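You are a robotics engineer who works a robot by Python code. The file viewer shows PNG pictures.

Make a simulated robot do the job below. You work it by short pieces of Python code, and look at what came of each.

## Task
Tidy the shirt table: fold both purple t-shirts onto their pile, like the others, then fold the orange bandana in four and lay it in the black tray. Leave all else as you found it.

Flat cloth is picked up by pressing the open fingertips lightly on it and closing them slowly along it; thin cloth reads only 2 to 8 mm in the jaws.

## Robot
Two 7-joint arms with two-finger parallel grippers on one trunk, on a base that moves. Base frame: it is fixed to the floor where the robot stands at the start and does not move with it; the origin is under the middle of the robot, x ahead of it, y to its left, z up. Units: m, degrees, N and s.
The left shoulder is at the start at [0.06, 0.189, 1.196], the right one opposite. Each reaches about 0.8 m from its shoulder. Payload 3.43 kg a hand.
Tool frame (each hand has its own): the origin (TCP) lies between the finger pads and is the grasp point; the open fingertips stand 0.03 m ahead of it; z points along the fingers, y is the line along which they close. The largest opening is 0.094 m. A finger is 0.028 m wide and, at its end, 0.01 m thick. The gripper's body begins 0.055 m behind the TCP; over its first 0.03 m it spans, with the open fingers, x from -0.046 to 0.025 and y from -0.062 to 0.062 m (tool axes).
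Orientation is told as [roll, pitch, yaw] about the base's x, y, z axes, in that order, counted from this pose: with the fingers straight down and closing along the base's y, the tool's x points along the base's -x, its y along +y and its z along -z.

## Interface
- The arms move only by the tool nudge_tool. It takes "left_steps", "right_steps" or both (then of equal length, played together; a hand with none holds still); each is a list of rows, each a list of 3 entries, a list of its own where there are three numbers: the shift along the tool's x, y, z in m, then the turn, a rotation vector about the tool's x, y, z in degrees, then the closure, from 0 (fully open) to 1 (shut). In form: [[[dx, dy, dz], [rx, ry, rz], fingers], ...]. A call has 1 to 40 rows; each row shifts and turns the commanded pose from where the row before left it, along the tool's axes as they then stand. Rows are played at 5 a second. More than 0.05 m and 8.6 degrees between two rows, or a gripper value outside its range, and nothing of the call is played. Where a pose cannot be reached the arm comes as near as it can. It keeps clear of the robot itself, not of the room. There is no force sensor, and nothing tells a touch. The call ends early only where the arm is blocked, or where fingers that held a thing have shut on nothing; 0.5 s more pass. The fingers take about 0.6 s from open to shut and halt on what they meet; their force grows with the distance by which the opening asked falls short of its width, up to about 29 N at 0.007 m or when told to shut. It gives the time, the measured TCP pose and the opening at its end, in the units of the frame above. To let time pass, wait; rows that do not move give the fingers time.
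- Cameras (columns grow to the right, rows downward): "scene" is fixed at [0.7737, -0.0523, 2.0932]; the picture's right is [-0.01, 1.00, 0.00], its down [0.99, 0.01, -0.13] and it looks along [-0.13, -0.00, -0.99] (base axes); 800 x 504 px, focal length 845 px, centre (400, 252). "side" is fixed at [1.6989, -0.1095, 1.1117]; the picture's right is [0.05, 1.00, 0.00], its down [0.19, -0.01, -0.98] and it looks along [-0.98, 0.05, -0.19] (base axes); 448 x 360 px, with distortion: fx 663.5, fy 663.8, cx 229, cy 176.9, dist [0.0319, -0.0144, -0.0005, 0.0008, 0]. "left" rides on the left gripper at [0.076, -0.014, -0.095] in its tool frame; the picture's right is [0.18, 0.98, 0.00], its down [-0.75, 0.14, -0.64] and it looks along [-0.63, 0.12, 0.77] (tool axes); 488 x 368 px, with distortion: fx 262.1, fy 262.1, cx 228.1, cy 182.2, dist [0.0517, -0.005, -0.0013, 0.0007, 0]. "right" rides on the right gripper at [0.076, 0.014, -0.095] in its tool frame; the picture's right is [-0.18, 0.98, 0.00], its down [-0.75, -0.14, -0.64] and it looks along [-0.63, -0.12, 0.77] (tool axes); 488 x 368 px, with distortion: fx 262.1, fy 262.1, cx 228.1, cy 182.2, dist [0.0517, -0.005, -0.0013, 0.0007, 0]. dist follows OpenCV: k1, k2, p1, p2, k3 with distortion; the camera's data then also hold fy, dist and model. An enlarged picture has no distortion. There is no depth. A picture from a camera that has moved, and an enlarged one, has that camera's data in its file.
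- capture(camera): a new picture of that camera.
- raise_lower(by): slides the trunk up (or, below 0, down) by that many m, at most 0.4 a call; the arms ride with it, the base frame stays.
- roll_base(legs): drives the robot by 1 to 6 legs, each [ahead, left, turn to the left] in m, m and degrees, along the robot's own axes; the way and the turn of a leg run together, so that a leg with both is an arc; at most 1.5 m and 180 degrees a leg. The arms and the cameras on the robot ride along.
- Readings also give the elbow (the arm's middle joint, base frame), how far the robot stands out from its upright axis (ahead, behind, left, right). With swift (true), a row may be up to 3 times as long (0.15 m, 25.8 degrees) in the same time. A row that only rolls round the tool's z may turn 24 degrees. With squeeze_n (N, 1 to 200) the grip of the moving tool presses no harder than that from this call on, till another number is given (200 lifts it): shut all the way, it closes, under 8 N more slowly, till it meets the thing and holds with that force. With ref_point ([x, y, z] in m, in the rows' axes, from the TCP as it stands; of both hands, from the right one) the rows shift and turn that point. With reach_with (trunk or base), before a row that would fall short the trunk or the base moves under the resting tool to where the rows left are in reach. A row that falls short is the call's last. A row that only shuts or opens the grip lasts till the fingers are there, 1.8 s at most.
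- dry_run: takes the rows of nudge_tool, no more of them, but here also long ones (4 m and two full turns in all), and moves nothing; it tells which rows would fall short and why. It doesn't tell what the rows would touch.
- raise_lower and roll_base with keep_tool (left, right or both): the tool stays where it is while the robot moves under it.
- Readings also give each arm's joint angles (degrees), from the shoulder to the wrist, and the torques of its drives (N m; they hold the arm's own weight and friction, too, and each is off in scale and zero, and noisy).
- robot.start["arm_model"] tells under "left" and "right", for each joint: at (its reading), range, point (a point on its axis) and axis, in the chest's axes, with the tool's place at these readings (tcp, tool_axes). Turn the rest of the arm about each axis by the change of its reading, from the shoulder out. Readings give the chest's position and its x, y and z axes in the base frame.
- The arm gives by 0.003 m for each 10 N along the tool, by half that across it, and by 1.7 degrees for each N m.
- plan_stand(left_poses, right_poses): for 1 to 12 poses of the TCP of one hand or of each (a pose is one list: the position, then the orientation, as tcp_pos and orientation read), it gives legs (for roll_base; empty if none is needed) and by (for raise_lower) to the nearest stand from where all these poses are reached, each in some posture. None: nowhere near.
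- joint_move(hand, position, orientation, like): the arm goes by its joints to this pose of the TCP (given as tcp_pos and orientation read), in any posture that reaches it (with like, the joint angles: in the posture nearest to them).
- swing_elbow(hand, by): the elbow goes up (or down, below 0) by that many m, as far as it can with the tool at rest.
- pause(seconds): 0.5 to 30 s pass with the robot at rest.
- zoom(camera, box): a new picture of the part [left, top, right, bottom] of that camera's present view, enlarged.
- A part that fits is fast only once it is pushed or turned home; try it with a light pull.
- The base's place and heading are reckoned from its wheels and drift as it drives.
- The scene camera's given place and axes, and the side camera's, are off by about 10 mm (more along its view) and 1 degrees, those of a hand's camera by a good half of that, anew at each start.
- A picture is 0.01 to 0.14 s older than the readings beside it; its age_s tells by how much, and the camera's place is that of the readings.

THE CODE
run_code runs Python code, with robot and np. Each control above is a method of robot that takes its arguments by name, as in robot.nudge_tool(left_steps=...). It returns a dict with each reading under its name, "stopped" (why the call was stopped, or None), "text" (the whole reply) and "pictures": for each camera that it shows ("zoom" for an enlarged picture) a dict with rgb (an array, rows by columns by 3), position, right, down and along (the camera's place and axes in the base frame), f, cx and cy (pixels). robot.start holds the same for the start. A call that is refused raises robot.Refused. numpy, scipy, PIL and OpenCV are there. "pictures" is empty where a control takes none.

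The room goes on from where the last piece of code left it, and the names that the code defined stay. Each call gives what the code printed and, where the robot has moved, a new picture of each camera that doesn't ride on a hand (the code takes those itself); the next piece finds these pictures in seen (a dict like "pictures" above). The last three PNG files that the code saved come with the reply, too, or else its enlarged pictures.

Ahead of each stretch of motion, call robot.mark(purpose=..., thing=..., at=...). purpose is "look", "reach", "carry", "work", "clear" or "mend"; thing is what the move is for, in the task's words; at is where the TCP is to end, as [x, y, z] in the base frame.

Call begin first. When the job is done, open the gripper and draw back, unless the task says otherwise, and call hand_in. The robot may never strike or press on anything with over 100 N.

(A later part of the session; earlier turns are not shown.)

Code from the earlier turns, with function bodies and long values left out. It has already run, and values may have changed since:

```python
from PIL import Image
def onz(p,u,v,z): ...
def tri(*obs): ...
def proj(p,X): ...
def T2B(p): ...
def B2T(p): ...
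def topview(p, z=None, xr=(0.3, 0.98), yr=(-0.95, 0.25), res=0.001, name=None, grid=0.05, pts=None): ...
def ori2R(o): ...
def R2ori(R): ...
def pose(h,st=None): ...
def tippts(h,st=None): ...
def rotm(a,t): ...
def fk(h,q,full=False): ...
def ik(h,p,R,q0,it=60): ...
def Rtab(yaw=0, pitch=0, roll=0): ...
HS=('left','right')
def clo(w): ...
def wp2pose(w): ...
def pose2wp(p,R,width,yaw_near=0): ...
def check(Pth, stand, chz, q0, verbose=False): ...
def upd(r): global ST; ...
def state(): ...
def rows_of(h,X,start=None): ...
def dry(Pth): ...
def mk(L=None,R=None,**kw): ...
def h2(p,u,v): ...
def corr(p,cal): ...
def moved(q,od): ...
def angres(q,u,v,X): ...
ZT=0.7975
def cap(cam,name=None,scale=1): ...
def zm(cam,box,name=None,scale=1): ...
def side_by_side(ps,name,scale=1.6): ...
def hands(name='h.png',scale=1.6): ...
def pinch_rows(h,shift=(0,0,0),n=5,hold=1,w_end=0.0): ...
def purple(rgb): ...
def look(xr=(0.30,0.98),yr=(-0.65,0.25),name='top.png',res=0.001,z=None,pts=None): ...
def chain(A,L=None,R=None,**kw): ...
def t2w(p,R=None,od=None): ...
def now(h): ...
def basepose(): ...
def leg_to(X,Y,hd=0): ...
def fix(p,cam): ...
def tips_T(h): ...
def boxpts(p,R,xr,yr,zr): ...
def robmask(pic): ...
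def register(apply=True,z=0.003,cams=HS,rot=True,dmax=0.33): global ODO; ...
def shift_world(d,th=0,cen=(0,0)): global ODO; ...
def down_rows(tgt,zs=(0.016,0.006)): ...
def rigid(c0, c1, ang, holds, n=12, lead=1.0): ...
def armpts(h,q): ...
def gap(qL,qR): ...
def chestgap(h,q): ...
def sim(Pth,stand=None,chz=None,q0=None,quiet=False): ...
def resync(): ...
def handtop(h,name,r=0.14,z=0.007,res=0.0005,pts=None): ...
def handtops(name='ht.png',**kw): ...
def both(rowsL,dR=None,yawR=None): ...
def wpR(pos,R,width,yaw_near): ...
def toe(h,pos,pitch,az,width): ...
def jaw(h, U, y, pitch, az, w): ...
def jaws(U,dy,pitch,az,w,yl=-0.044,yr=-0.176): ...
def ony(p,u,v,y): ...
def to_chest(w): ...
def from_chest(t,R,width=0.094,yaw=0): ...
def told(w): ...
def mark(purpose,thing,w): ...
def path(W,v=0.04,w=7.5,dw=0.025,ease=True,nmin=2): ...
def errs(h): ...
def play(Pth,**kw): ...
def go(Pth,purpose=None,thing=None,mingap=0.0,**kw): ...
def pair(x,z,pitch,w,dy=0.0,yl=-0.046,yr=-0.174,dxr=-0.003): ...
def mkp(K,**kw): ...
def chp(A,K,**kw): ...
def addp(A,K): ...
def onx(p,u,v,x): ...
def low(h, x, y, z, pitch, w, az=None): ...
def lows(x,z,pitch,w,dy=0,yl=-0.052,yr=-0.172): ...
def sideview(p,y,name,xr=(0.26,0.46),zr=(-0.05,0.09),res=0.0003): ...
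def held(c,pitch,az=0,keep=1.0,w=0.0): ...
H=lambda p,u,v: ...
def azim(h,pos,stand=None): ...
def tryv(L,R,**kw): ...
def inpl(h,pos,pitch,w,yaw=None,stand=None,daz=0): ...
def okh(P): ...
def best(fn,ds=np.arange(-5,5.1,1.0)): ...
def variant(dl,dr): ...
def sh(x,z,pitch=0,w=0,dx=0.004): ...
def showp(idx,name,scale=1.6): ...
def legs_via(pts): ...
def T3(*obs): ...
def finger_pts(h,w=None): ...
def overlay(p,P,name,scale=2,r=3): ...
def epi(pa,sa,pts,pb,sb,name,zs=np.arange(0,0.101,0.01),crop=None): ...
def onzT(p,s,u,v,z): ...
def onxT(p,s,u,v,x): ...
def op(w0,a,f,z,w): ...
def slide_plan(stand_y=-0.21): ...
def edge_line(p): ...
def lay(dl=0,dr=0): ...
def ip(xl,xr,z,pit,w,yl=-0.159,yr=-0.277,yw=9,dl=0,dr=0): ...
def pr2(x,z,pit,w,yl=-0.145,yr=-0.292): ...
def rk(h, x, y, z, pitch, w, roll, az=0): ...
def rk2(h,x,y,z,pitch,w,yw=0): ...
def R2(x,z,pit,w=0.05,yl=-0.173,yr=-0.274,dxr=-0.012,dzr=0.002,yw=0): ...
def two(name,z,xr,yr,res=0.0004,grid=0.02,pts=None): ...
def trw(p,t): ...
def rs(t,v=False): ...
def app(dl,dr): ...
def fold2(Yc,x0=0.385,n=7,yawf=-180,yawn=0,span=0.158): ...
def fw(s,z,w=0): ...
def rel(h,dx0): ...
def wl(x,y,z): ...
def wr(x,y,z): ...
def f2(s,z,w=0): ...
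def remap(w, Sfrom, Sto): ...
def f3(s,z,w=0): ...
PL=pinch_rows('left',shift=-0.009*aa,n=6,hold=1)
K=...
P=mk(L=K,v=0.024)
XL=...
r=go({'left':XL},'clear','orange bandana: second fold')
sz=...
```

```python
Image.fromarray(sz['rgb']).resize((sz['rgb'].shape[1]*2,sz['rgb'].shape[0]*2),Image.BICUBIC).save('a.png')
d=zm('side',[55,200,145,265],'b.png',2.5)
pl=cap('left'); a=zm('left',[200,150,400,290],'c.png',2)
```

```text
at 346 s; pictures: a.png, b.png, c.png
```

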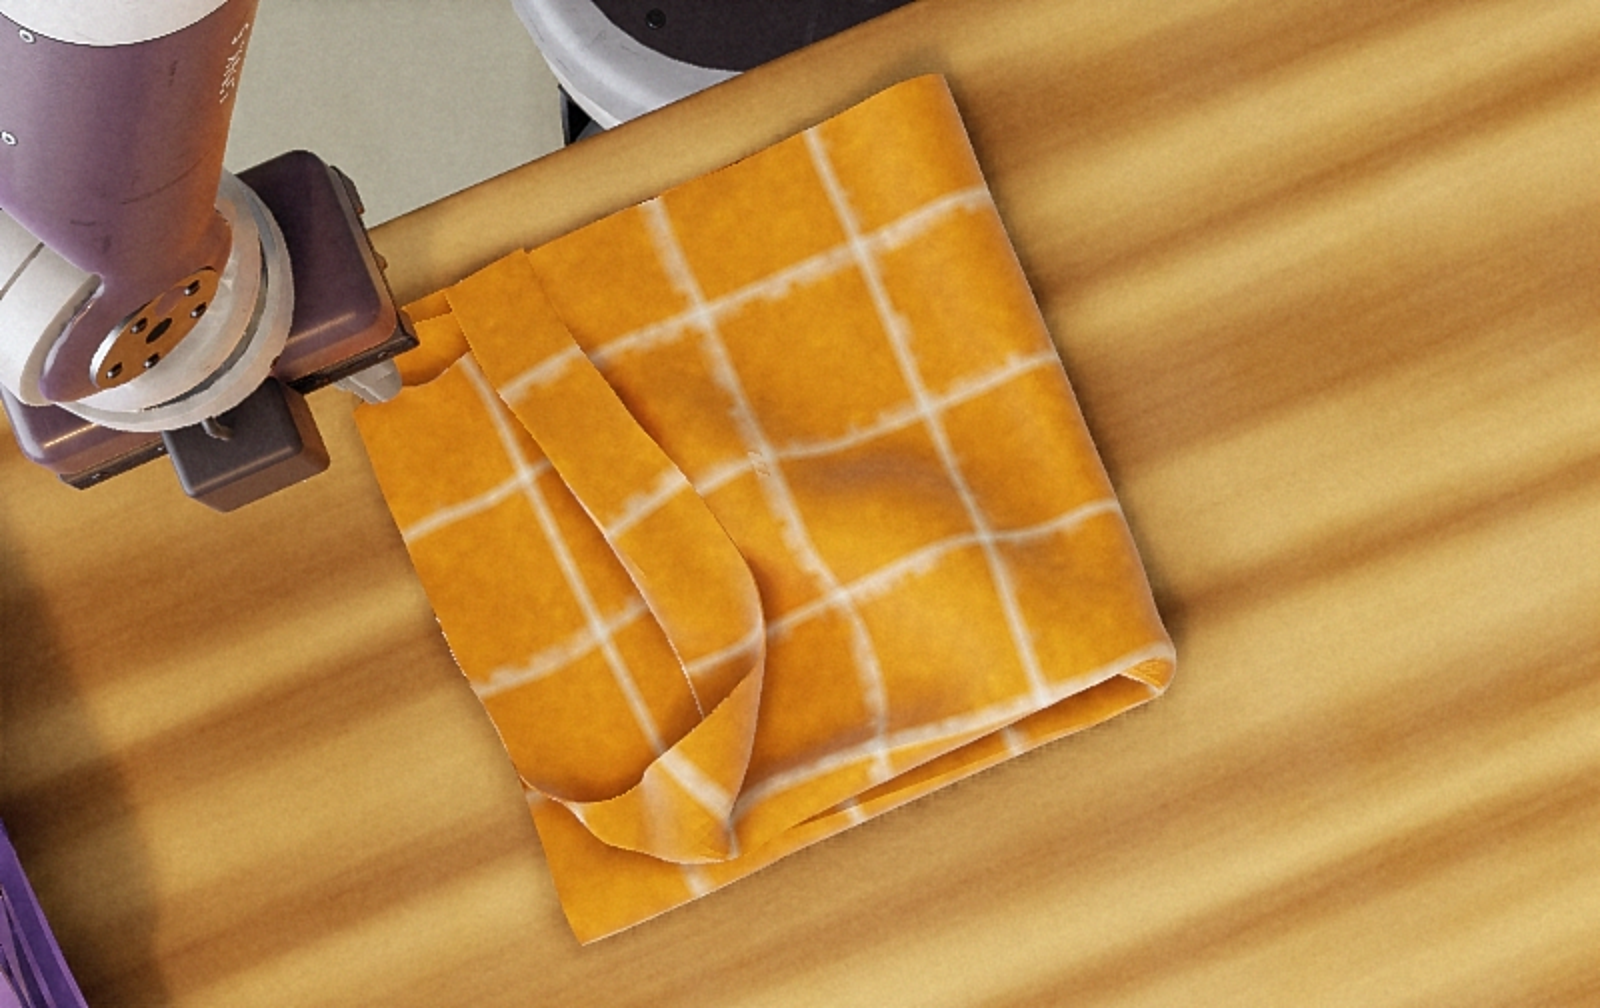

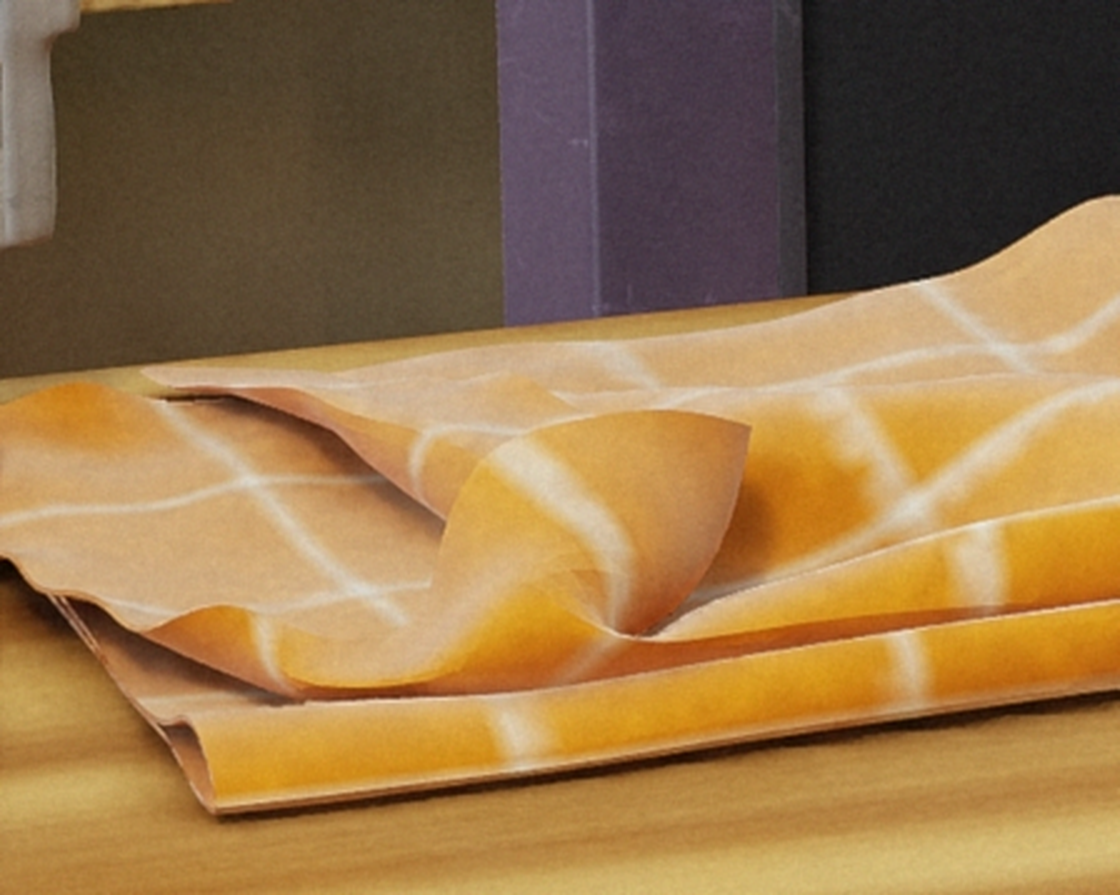

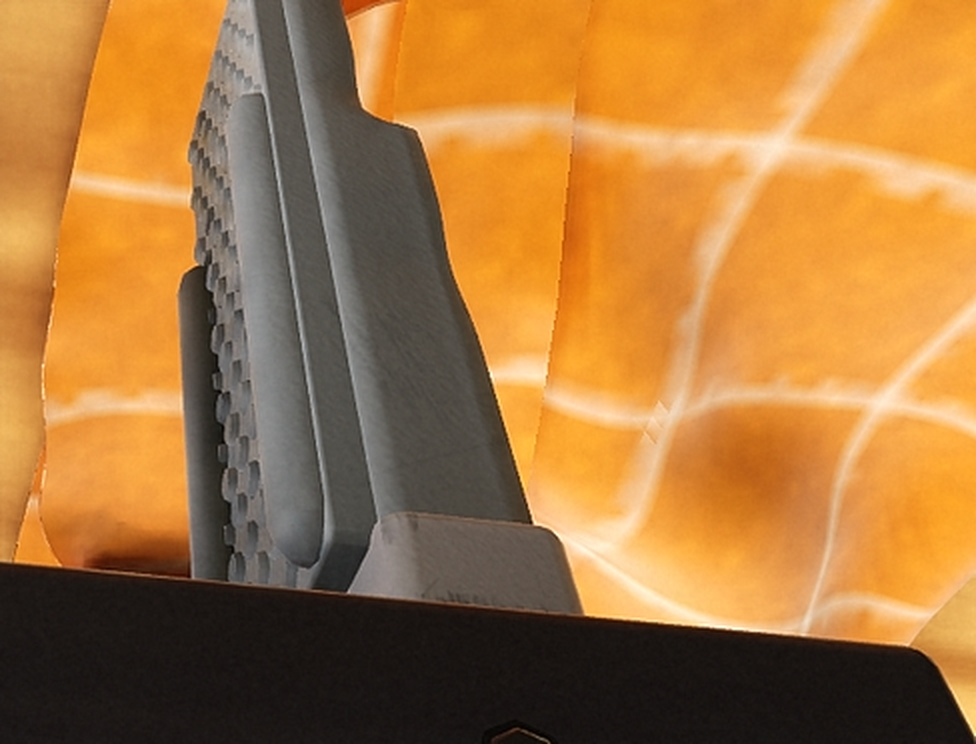

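```python
K=[[0.44,-0.555,0.052,3,0,0,0.022],[0.497,-0.48,0.048,8,0,0,0.006],[0.510,-0.460,0.024,10,0,0,0.0],[0.512,-0.466,0.0105,10,0,0,0.0]]
P=mk(L=K,v=0.035)
P=chain(P,L=[[0.518,-0.51,0.0105,12,0,0,0],[0.527,-0.548,0.012,14,0,0,0],[0.533,-0.570,0.012,14,0,0,0]],v=0.016)
r=go(P,'work','orange bandana: smooth the curled edge out')
if r:
    a=zm('left',[60,0,440,260],'c.png',2); d=zm('side',[20,170,230,280],'b.png',2.2)
    sz=zm('scene',[185,165,385,350]); topview(sz,z=ZT+0.006,xr=(0.35,0.60),yr=(-0.61,-0.36),res=0.00027,name='a.png',grid=0.02)
```

```text
SIM n 15 ik {'left': 0.0003, 'right': 0.0001} arm gap [0.01  0.034 0.066 0.098 0.131 0.155 0.155 0.149 0.14  0.132 0.126 0.122
 0.114 0.108 0.106] chest gap {'left': 0.182, 'right': 0.149}
DRY: every row is in reach
left cmd [ 0.533 -0.57   0.012 14.    -0.    -0.     0.   ] err mm [-1.4  1.2  0.6] deg 0.4 w 0.0 q [-27  72  13  54   0  41  66] tau [-1.3, -26.24, -13.73, -5.28]
at 349 s; pictures: scene, side, c.png, b.png, a.png
```

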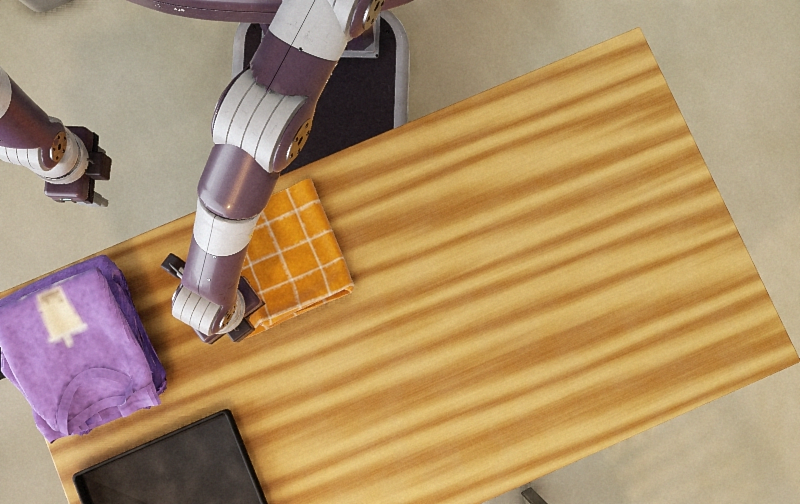

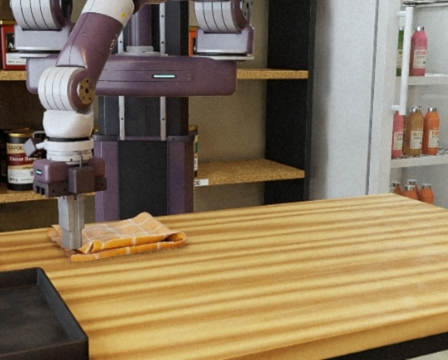

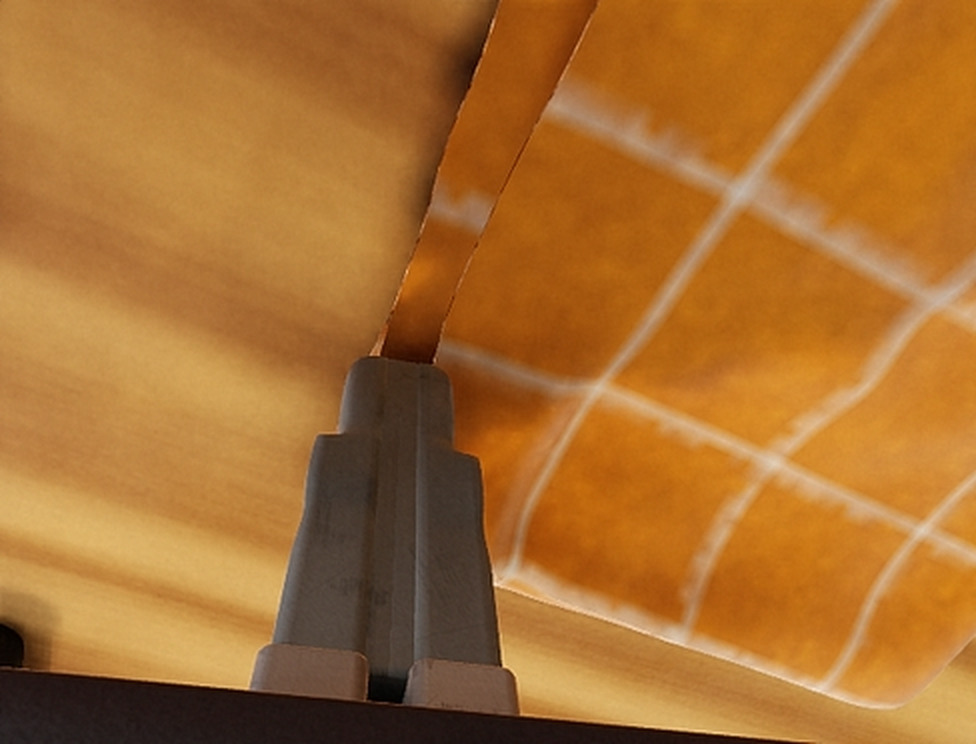

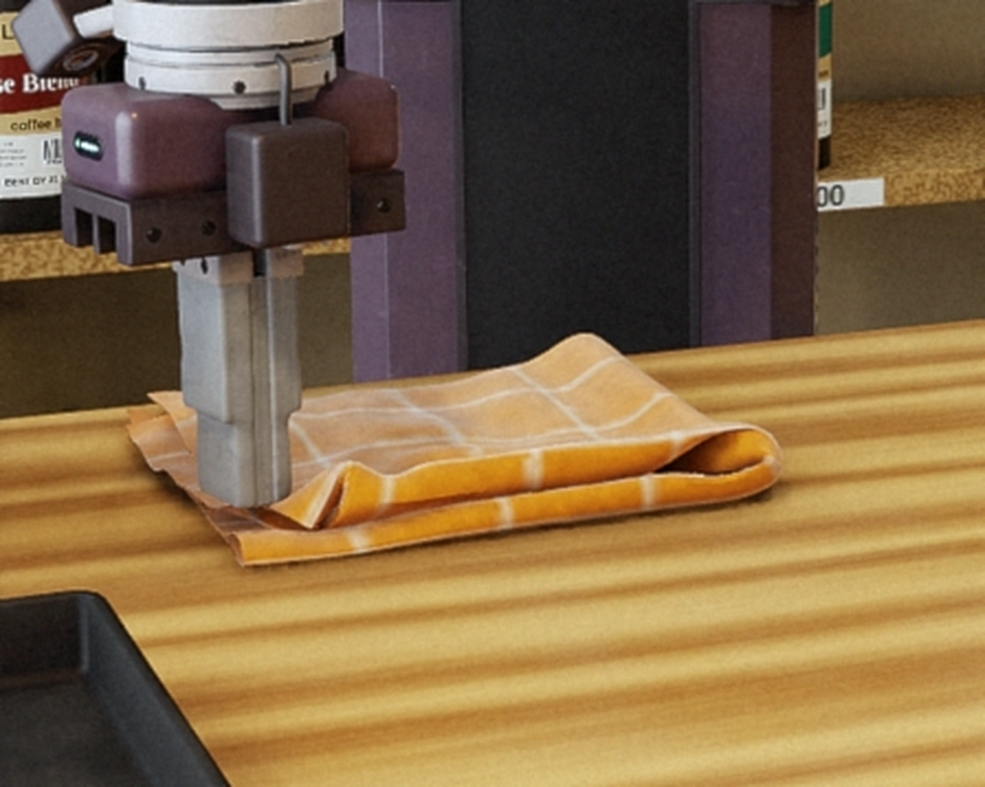

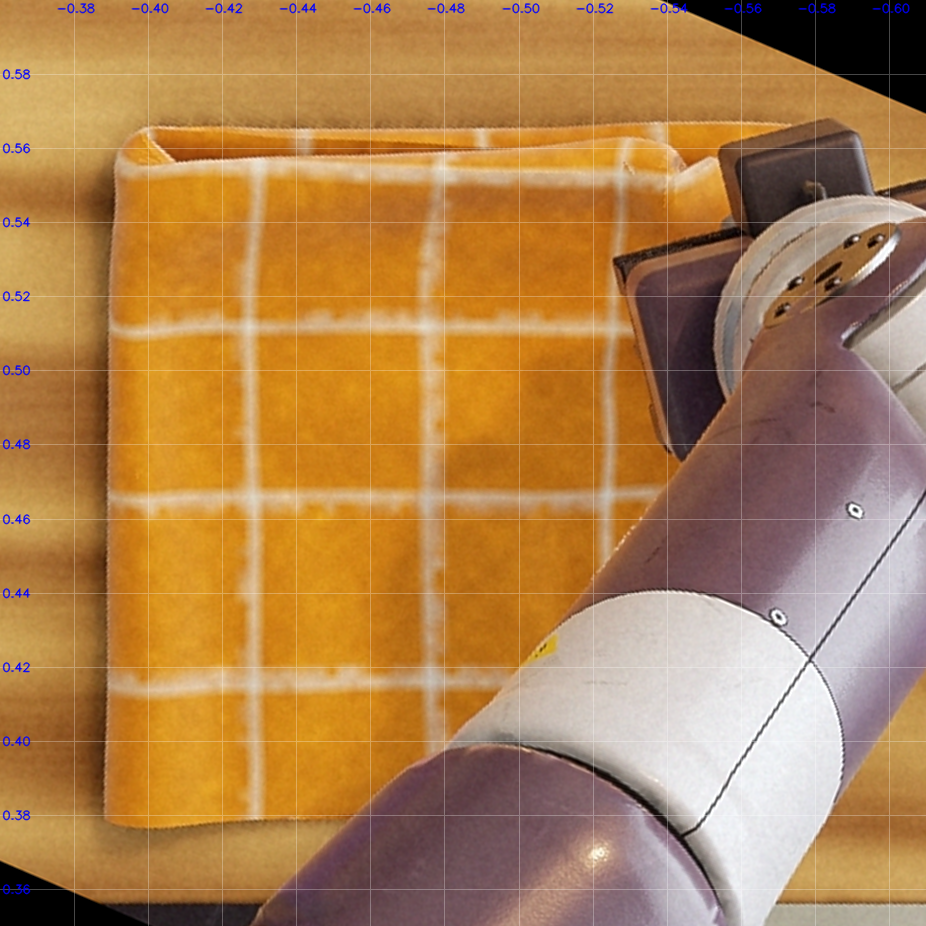

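```python
S3=(-0.071,-0.476,0.0); S0=basepose()
hv=([0.436,-0.419,0.055,-90,0,0,0.0],[0.436,-0.545,0.056,90,0,0,0.0])
hL,hR=[remap(x,np.array(S3),np.array(S0)) for x in hv]; print(hL,hR)
K=[([0.536,-0.562,0.04,8,0,0,0],[0.295,-0.665,0.085,64,0,0,0.046]),
   ([0.548,-0.50,0.06,-50,0,0,0],[0.37,-0.635,0.08,64,0,0,0.025]),
   ([0.555,-0.472,0.058,-92,0,0,0],[0.455,-0.60,0.066,64,0,0,0.008]),(hL,hR)]
P=mkp(K,v=0.04,w=8.3); o,g,cg=sim(P); print(np.round(g,3))
robot.mark(purpose='reach',thing='folded orange bandana',at=told([0.436,-0.419,0.004,-90,0,0,0])[0])
r=go(P)
if r and not r.get('stopped'):
    r=upd(robot.roll_base(legs=[leg_to(*S3)])); resync(); state()
    hands('c.png'); register(apply=False)
    sz=zm('scene',[185,165,385,350]); topview(sz,z=ZT+0.006,xr=(0.35,0.60),yr=(-0.61,-0.36),res=0.00027,name='a.png',grid=0.02)
    d=zm('side',[20,170,230,280],'b.png',2.2)
```

```text
[   0.5584   -0.4734    0.055  -115.6566   -0.       -0.        0.    ] [ 0.5038 -0.5869  0.056  64.3434 -0.     -0.      0.    ]
SIM n 17 ik {'left': 0.0001, 'right': 0.0003} arm gap (0.012, 16) chest gap {'left': 0.196, 'right': 0.153}
[0.101 0.101 0.099 0.103 0.11  0.119 0.116 0.107 0.096 0.085 0.075 0.068
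 0.061 0.051 0.033 0.018 0.012]
SIM n 17 ik {'left': 0.0001, 'right': 0.0003} arm gap (0.012, 16) chest gap {'left': 0.196, 'right': 0.153}
DRY: every row is in reach
left cmd [   0.558   -0.473    0.055 -115.657   -0.      -0.       0.   ] err mm [-1.1  1.6  0.5] deg 0.1 w 0.0 q [-17  54  22  73   0  32 -74] tau [-1.14, -22.75, -13.45, -4.8]
right cmd [ 0.504 -0.587  0.056 64.343 -0.    -0.     0.   ] err mm [-1.1  1.8  1.3] deg 0.1 w 0.0 q [-15  51  26  71   0  32 -75] tau [-0.63, -21.71, -13.18, -2.83]
t 355.1 base [-0.074 -0.479  0.243] chest z 1.1994
left [  0.4343  -0.4253   0.0566 -90.2566   0.0004   0.1      0.    ] q [-16.6, 53.5, 21.7, 72.7, -0.1, 32.0, -73.5] tau [-0.96, -22.38, -13.73, -5.25, -0.09, 0.15, -0.02]
right [ 0.433  -0.5511  0.0577 89.7434  0.0009  0.2     0.    ] q [-15.1, 50.9, 25.8, 71.4, 0.3, 31.8, -74.9] tau [-0.92, -20.48, -13.89, -3.17, -0.01, 0.11, -0.16]
left shift mm [ 1.8 10.5] ncc 0.414 21055
right shift mm [0.5 3.2] ncc 0.378 18263
joint [0.9 6.9] -0.05571695332726582 0.3344777365360889
at 355 s; pictures: scene, side, c.png, a.png, b.png
```

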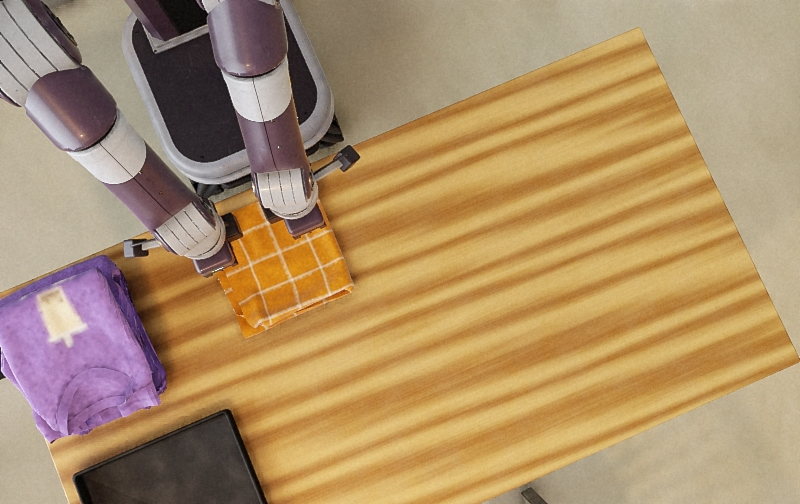

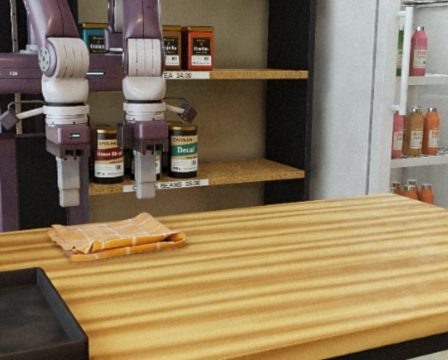

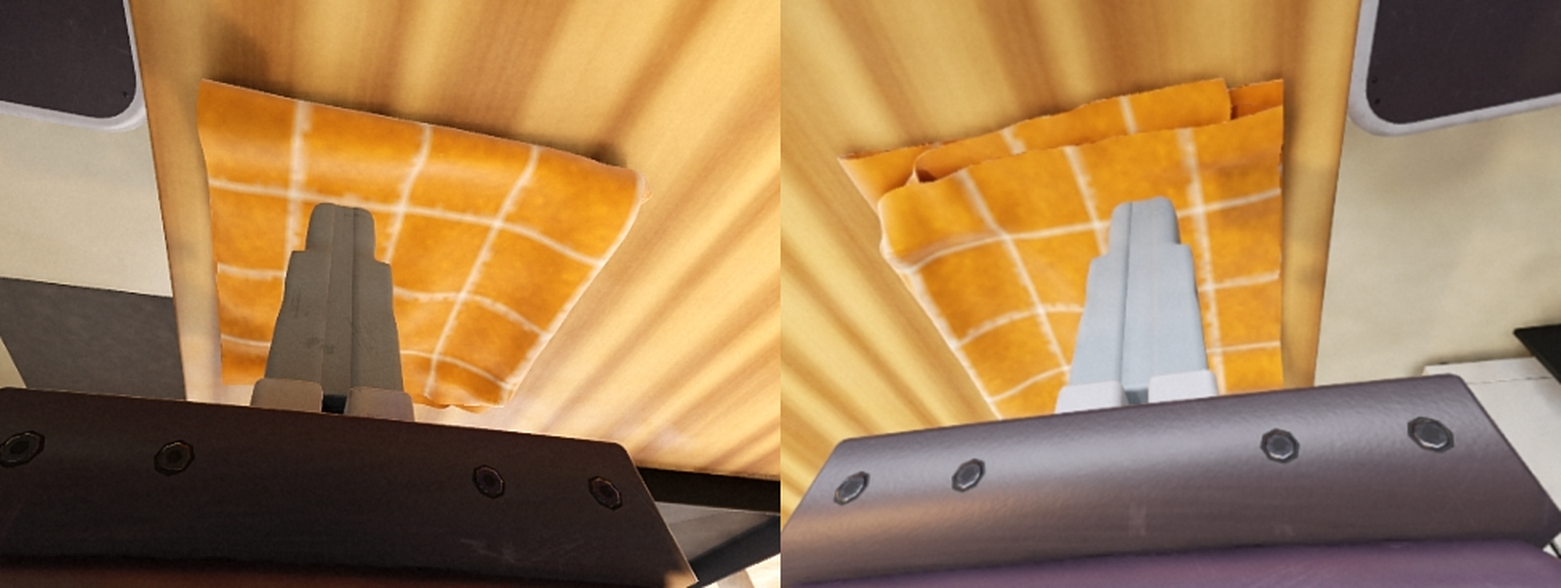

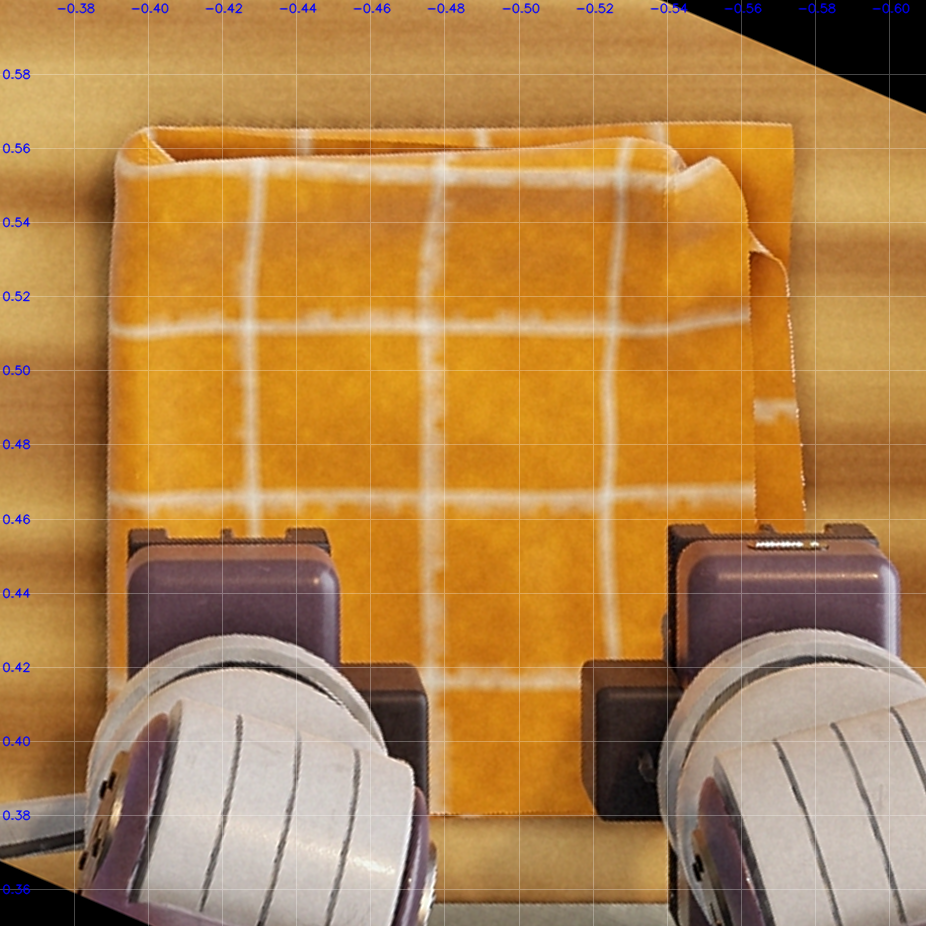

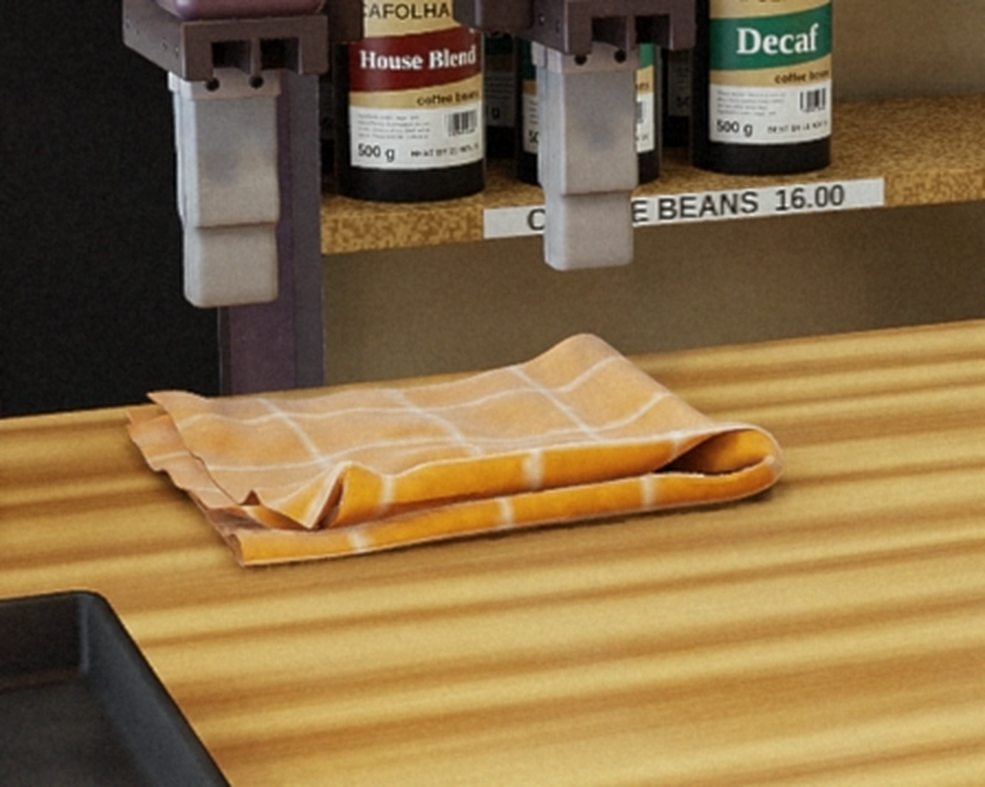

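```python
pl,pr=cap('left'),cap('right')
print(onzT(pr,1.6,503,79,0.001),'(0.380,-0.572)',onzT(pr,1.6,58,157,0.002),'(0.566,-0.574)',onzT(pl,1.6,203,79,0.006),'(0.377,-0.389)',onzT(pl,1.6,130,0,0),onzT(pr,1.6,1358-780,0,0))
shift_world((0.001,0.005)); resync()
def sl(x,z): return [x,-0.420,z,-90,0,0,0.0],[x,-0.5445,z+0.0012,90,0,0,0.0]
P=mkp([sl(0.437,0.025),sl(0.437,0.009),sl(0.437,0.0025)],v=0.022)
P=addp(P,[sl(0.437,0.0025)])
r=go(P,'reach','folded orange bandana')
P=mkp([sl(0.415,0.0025)],v=0.009)
r=go(P,'carry','folded orange bandana: slide it to the table edge')
hands('c.png'); sz=zm('scene',[185,165,385,350]); topview(sz,z=ZT+0.006,xr=(0.33,0.58),yr=(-0.61,-0.36),res=0.00027,name='a.png',grid=0.02);
```

```text
[ 0.376  -0.5748  0.001 ] (0.380,-0.572) [ 0.5631 -0.5796  0.002 ] (0.566,-0.574) [ 0.3775 -0.3969  0.006 ] (0.377,-0.389) [ 0.3535 -0.3786  0.    ] [ 0.3513 -0.5942  0.    ]
SIM n 5 ik {'left': 0.0001, 'right': 0.0001} arm gap [0.011 0.011 0.011 0.011 0.011] chest gap {'left': 0.21, 'right': 0.211}
DRY: every row is in reach
left cmd [  0.437  -0.42    0.002 -90.      0.      0.      0.   ] err mm [-1.  -0.2  0.1] deg 0.3 w 0.0 q [-17  62  22  67   0  29 -74] tau [-0.92, -22.76, -12.59, -4.56]
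right cmd [ 0.437 -0.544  0.004 90.     0.     0.     0.   ] err mm [-0.1  0.6  1.4] deg 0.3 w 0.0 q [-15  60  26  65   0  29 -75] tau [-1.53, -19.37, -12.28, -2.76]
SIM n 4 ik {'left': 0.0002, 'right': 0.0001} arm gap [0.011 0.011 0.011 0.011] chest gap {'left': 0.21, 'right': 0.211}
DRY: every row is in reach
left cmd [  0.415  -0.42    0.002 -90.     -0.     -0.      0.   ] err mm [0.  0.6 0.1] deg 0.3 w 0.0 q [-17  58  25  72   0  25 -73] tau [-1.33, -21.43, -12.47, -4.3]
right cmd [ 0.415 -0.544  0.004 90.    -0.    -0.     0.   ] err mm [0.7 0.6 1.2] deg 0.3 w 0.0 q [-16  56  29  70   0  25 -74] tau [-1.25, -17.63, -9.84, -1.63]
at 358 s; pictures: scene, side, c.png, a.png
```

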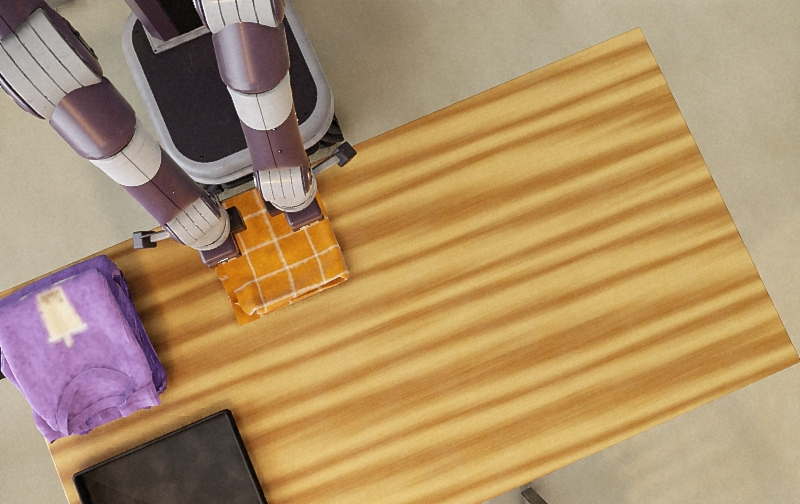

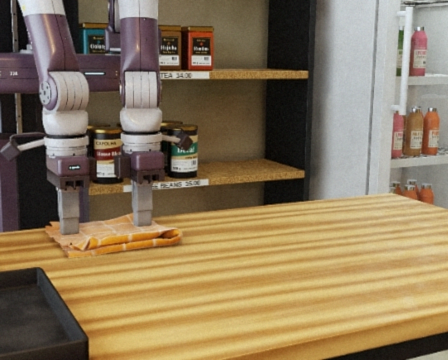

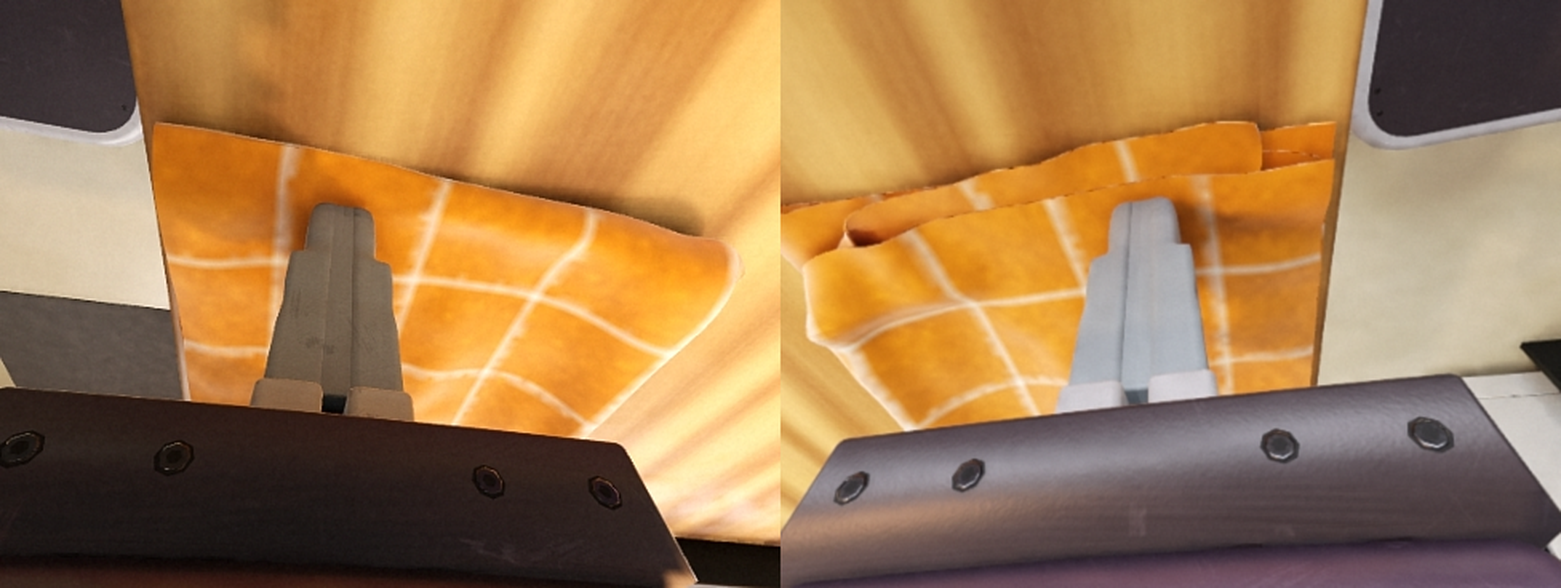

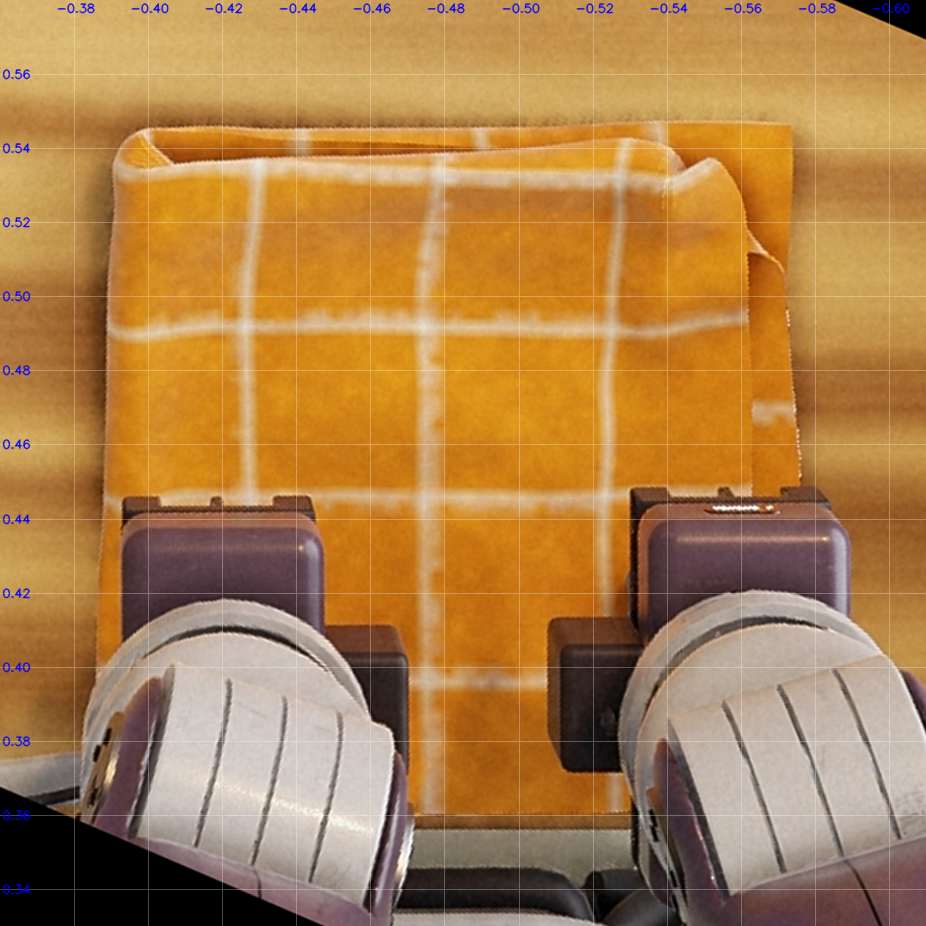

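```python
P=mkp([sl(0.368,0.0026)],v=0.012)
P=addp(P,[sl(0.368,0.009),sl(0.366,0.026)])
r=go(P,'carry','folded orange bandana: slide it to the table edge')
hands('c.png'); two('b.png',0.0,(0.27,0.53),(-0.61,-0.35),res=0.0004,grid=0.02); d=zm('side',[20,170,230,280],'a.png',2.2)
```

```text
SIM n 7 ik {'left': 0.0002, 'right': 0.0002} arm gap [0.01  0.011 0.011 0.011 0.011 0.011 0.011] chest gap {'left': 0.207, 'right': 0.207}
DRY: every row is in reach
left cmd [  0.366  -0.42    0.026 -90.      0.      0.      0.   ] err mm [-1.4  0.7 -0.4] deg 0.3 w 0.0 q [-20  48  30  84   0  18 -70] tau [-0.82, -20.08, -12.4, -3.86]
right cmd [ 0.366 -0.544  0.027 90.     0.     0.     0.   ] err mm [-1.2  0.5 -0.3] deg 0.4 w 0.0 q [-18  45  34  82   0  18 -72] tau [-0.55, -18.53, -12.34, -2.33]
at 360 s; pictures: scene, side, c.png, b.png, a.png
```

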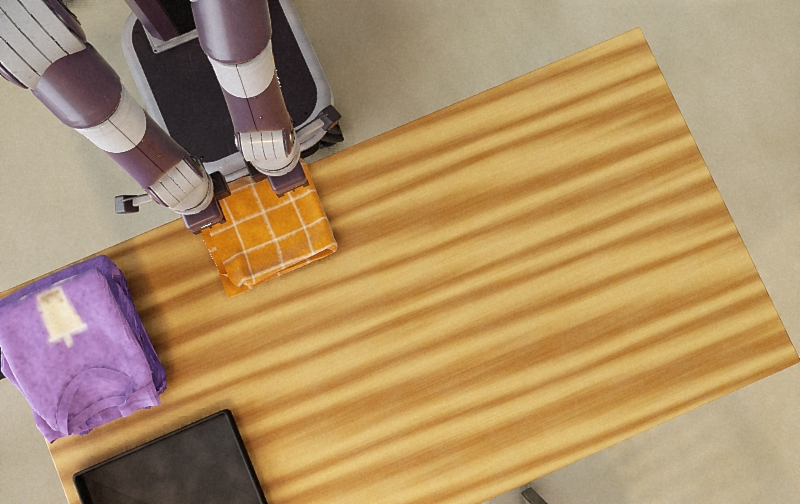

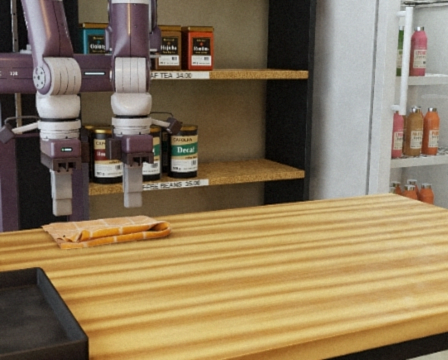

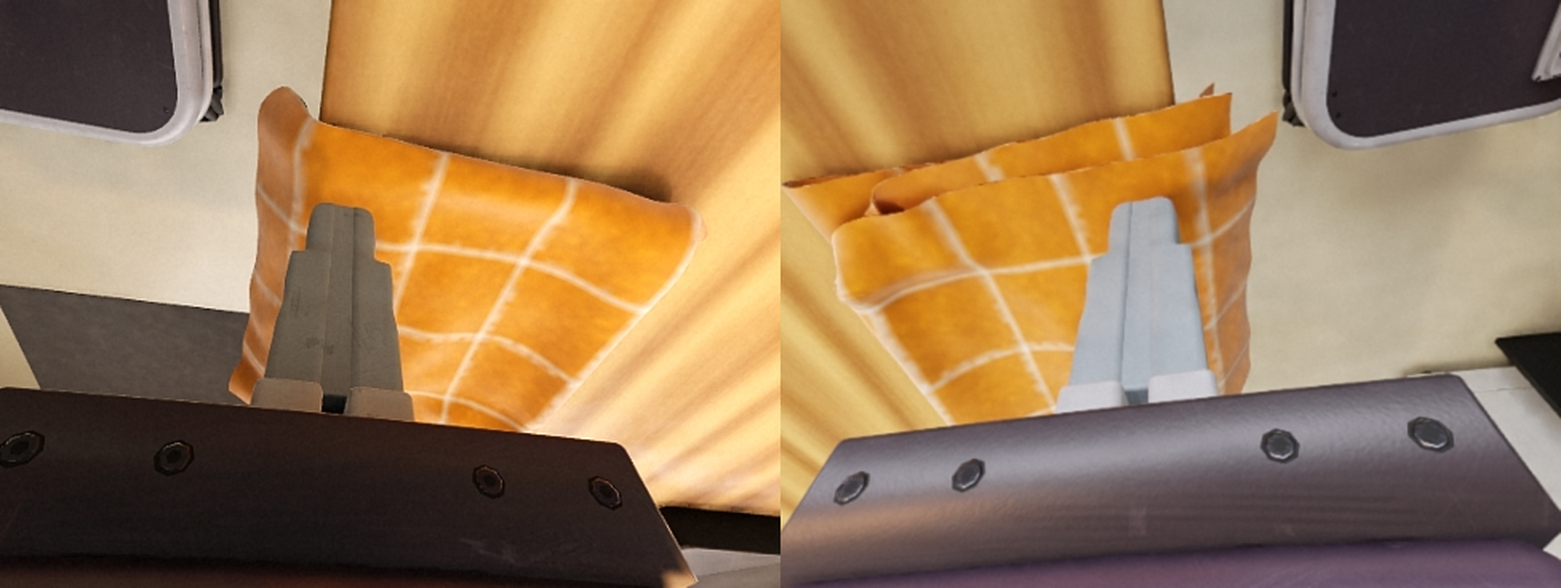

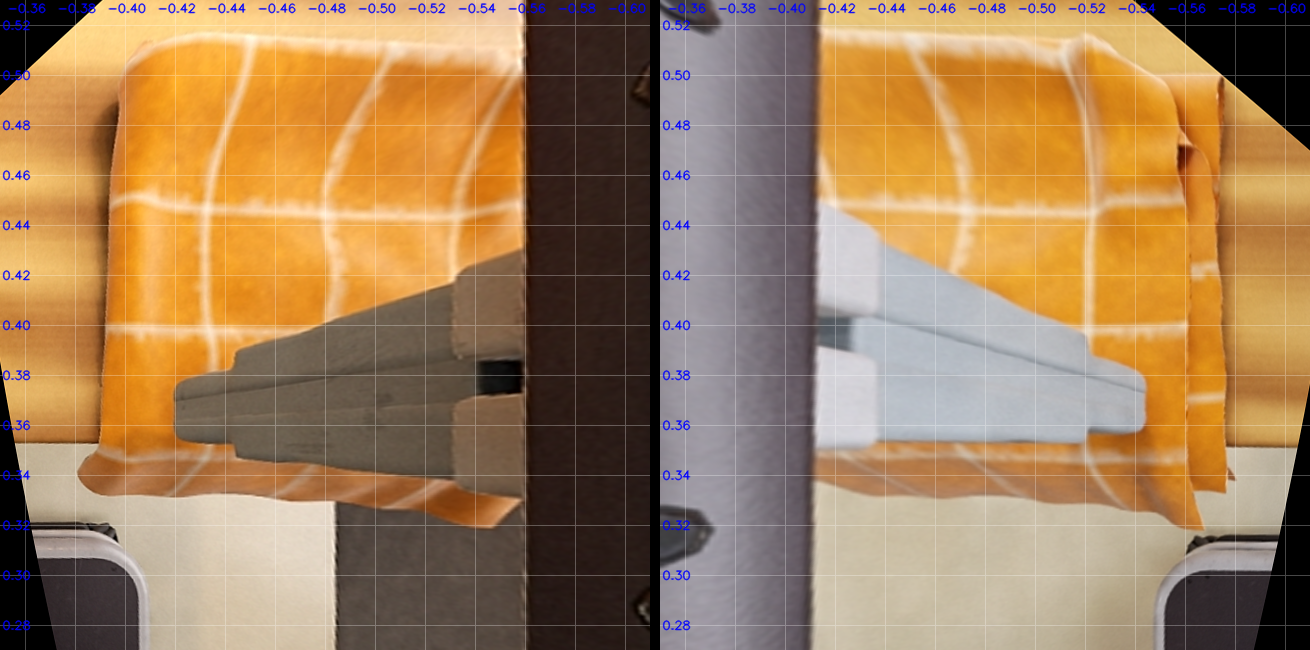

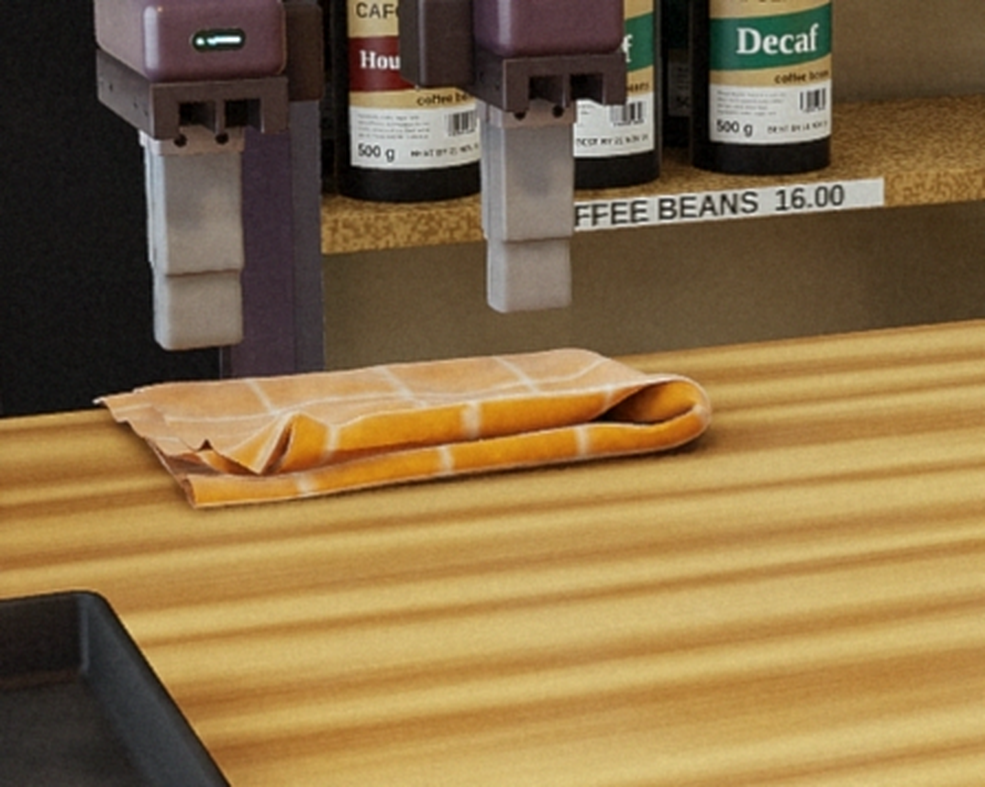

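```python
print(basepose())
def toS(dl,dr):
    K=[(inpl('left',(0.345,-0.417,0.036),13,0.022,-93,daz=dl),inpl('right',(0.344,-0.546,0.037),13,0.022,93,daz=dr)),
       (inpl('left',(0.325,-0.412,0.044),26,0.045,-102,daz=dl),inpl('right',(0.323,-0.55,0.044),26,0.045,102,daz=dr)),
       pr2(0.309,0.041,42,0.07,-0.408,-0.553),pr2(0.294,0.016,59,0.09,-0.404,-0.557),pr2(0.288,-0.014,72,0.094,-0.402,-0.558)]
    return mkp(K,v=0.04,w=8.2)
dl,dr=best(toS); P=toS(dl,dr); o,g,cg=sim(P)
for h in HS: print(np.round(o[h][1][:,4:6]).astype(int).T)
r=go(P,'reach','folded orange bandana, overhanging edge')
if r:
    hands('c.png')
    Image.fromarray(np.hstack([sideview(cap('left'),-0.395,None,xr=(0.28,0.42),zr=(-0.07,0.05),res=0.0002),sideview(cap('right'),-0.57,None,xr=(0.28,0.42),zr=(-0.07,0.05),res=0.0002)])).save('b.png')
```

```text
(np.float64(-0.07321798614061122), np.float64(-0.47378114277324457), np.float64(0.24339191330414778))
{'left': [-3.0, -2.0, -1.0, 0.0, 1.0, 2.0, 3.0], 'right': [0.0, 1.0, 2.0, 3.0, 4.0]}
SIM n 11 ik {'left': 0.0002, 'right': 0.0003} arm gap [0.018 0.031 0.045 0.059 0.071 0.081 0.091 0.089 0.089 0.095 0.098] chest gap {'left': 0.028, 'right': 0.021}
[[   0    0    0    0    1    2    3    4    5    6    7]
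 [  12   -3  -15  -27  -40  -53  -67  -80  -91 -100 -103]]
[[   1   -9   -3   -3   -2    0    0    0    0    1    1]
 [  11   -3  -15  -26  -39  -52  -66  -79  -90  -98 -101]]
SIM n 11 ik {'left': 0.0002, 'right': 0.0003} arm gap [0.018 0.031 0.045 0.059 0.071 0.081 0.091 0.089 0.089 0.095 0.098] chest gap {'left': 0.028, 'right': 0.021}
DRY: every row is in reach
left cmd [   0.288   -0.402   -0.014 -138.094   64.059  -45.057    0.094] err mm [-0.3  0.1  0.7] deg 0.3 w 0.0913 q [ -26   64   85   59    6 -100  -87] tau [-0.95, -13.02, -3.09, 0.45]
right cmd [  0.284  -0.558  -0.014 138.094  64.059  45.057   0.094] err mm [-1.4  0.5 -0.3] deg 0.1 w 0.0937 q [-23  62  91  54   4 -99 -88] tau [-0.7, -11.63, -1.89, 0.28]
at 363 s; pictures: scene, side, c.png, b.png
```

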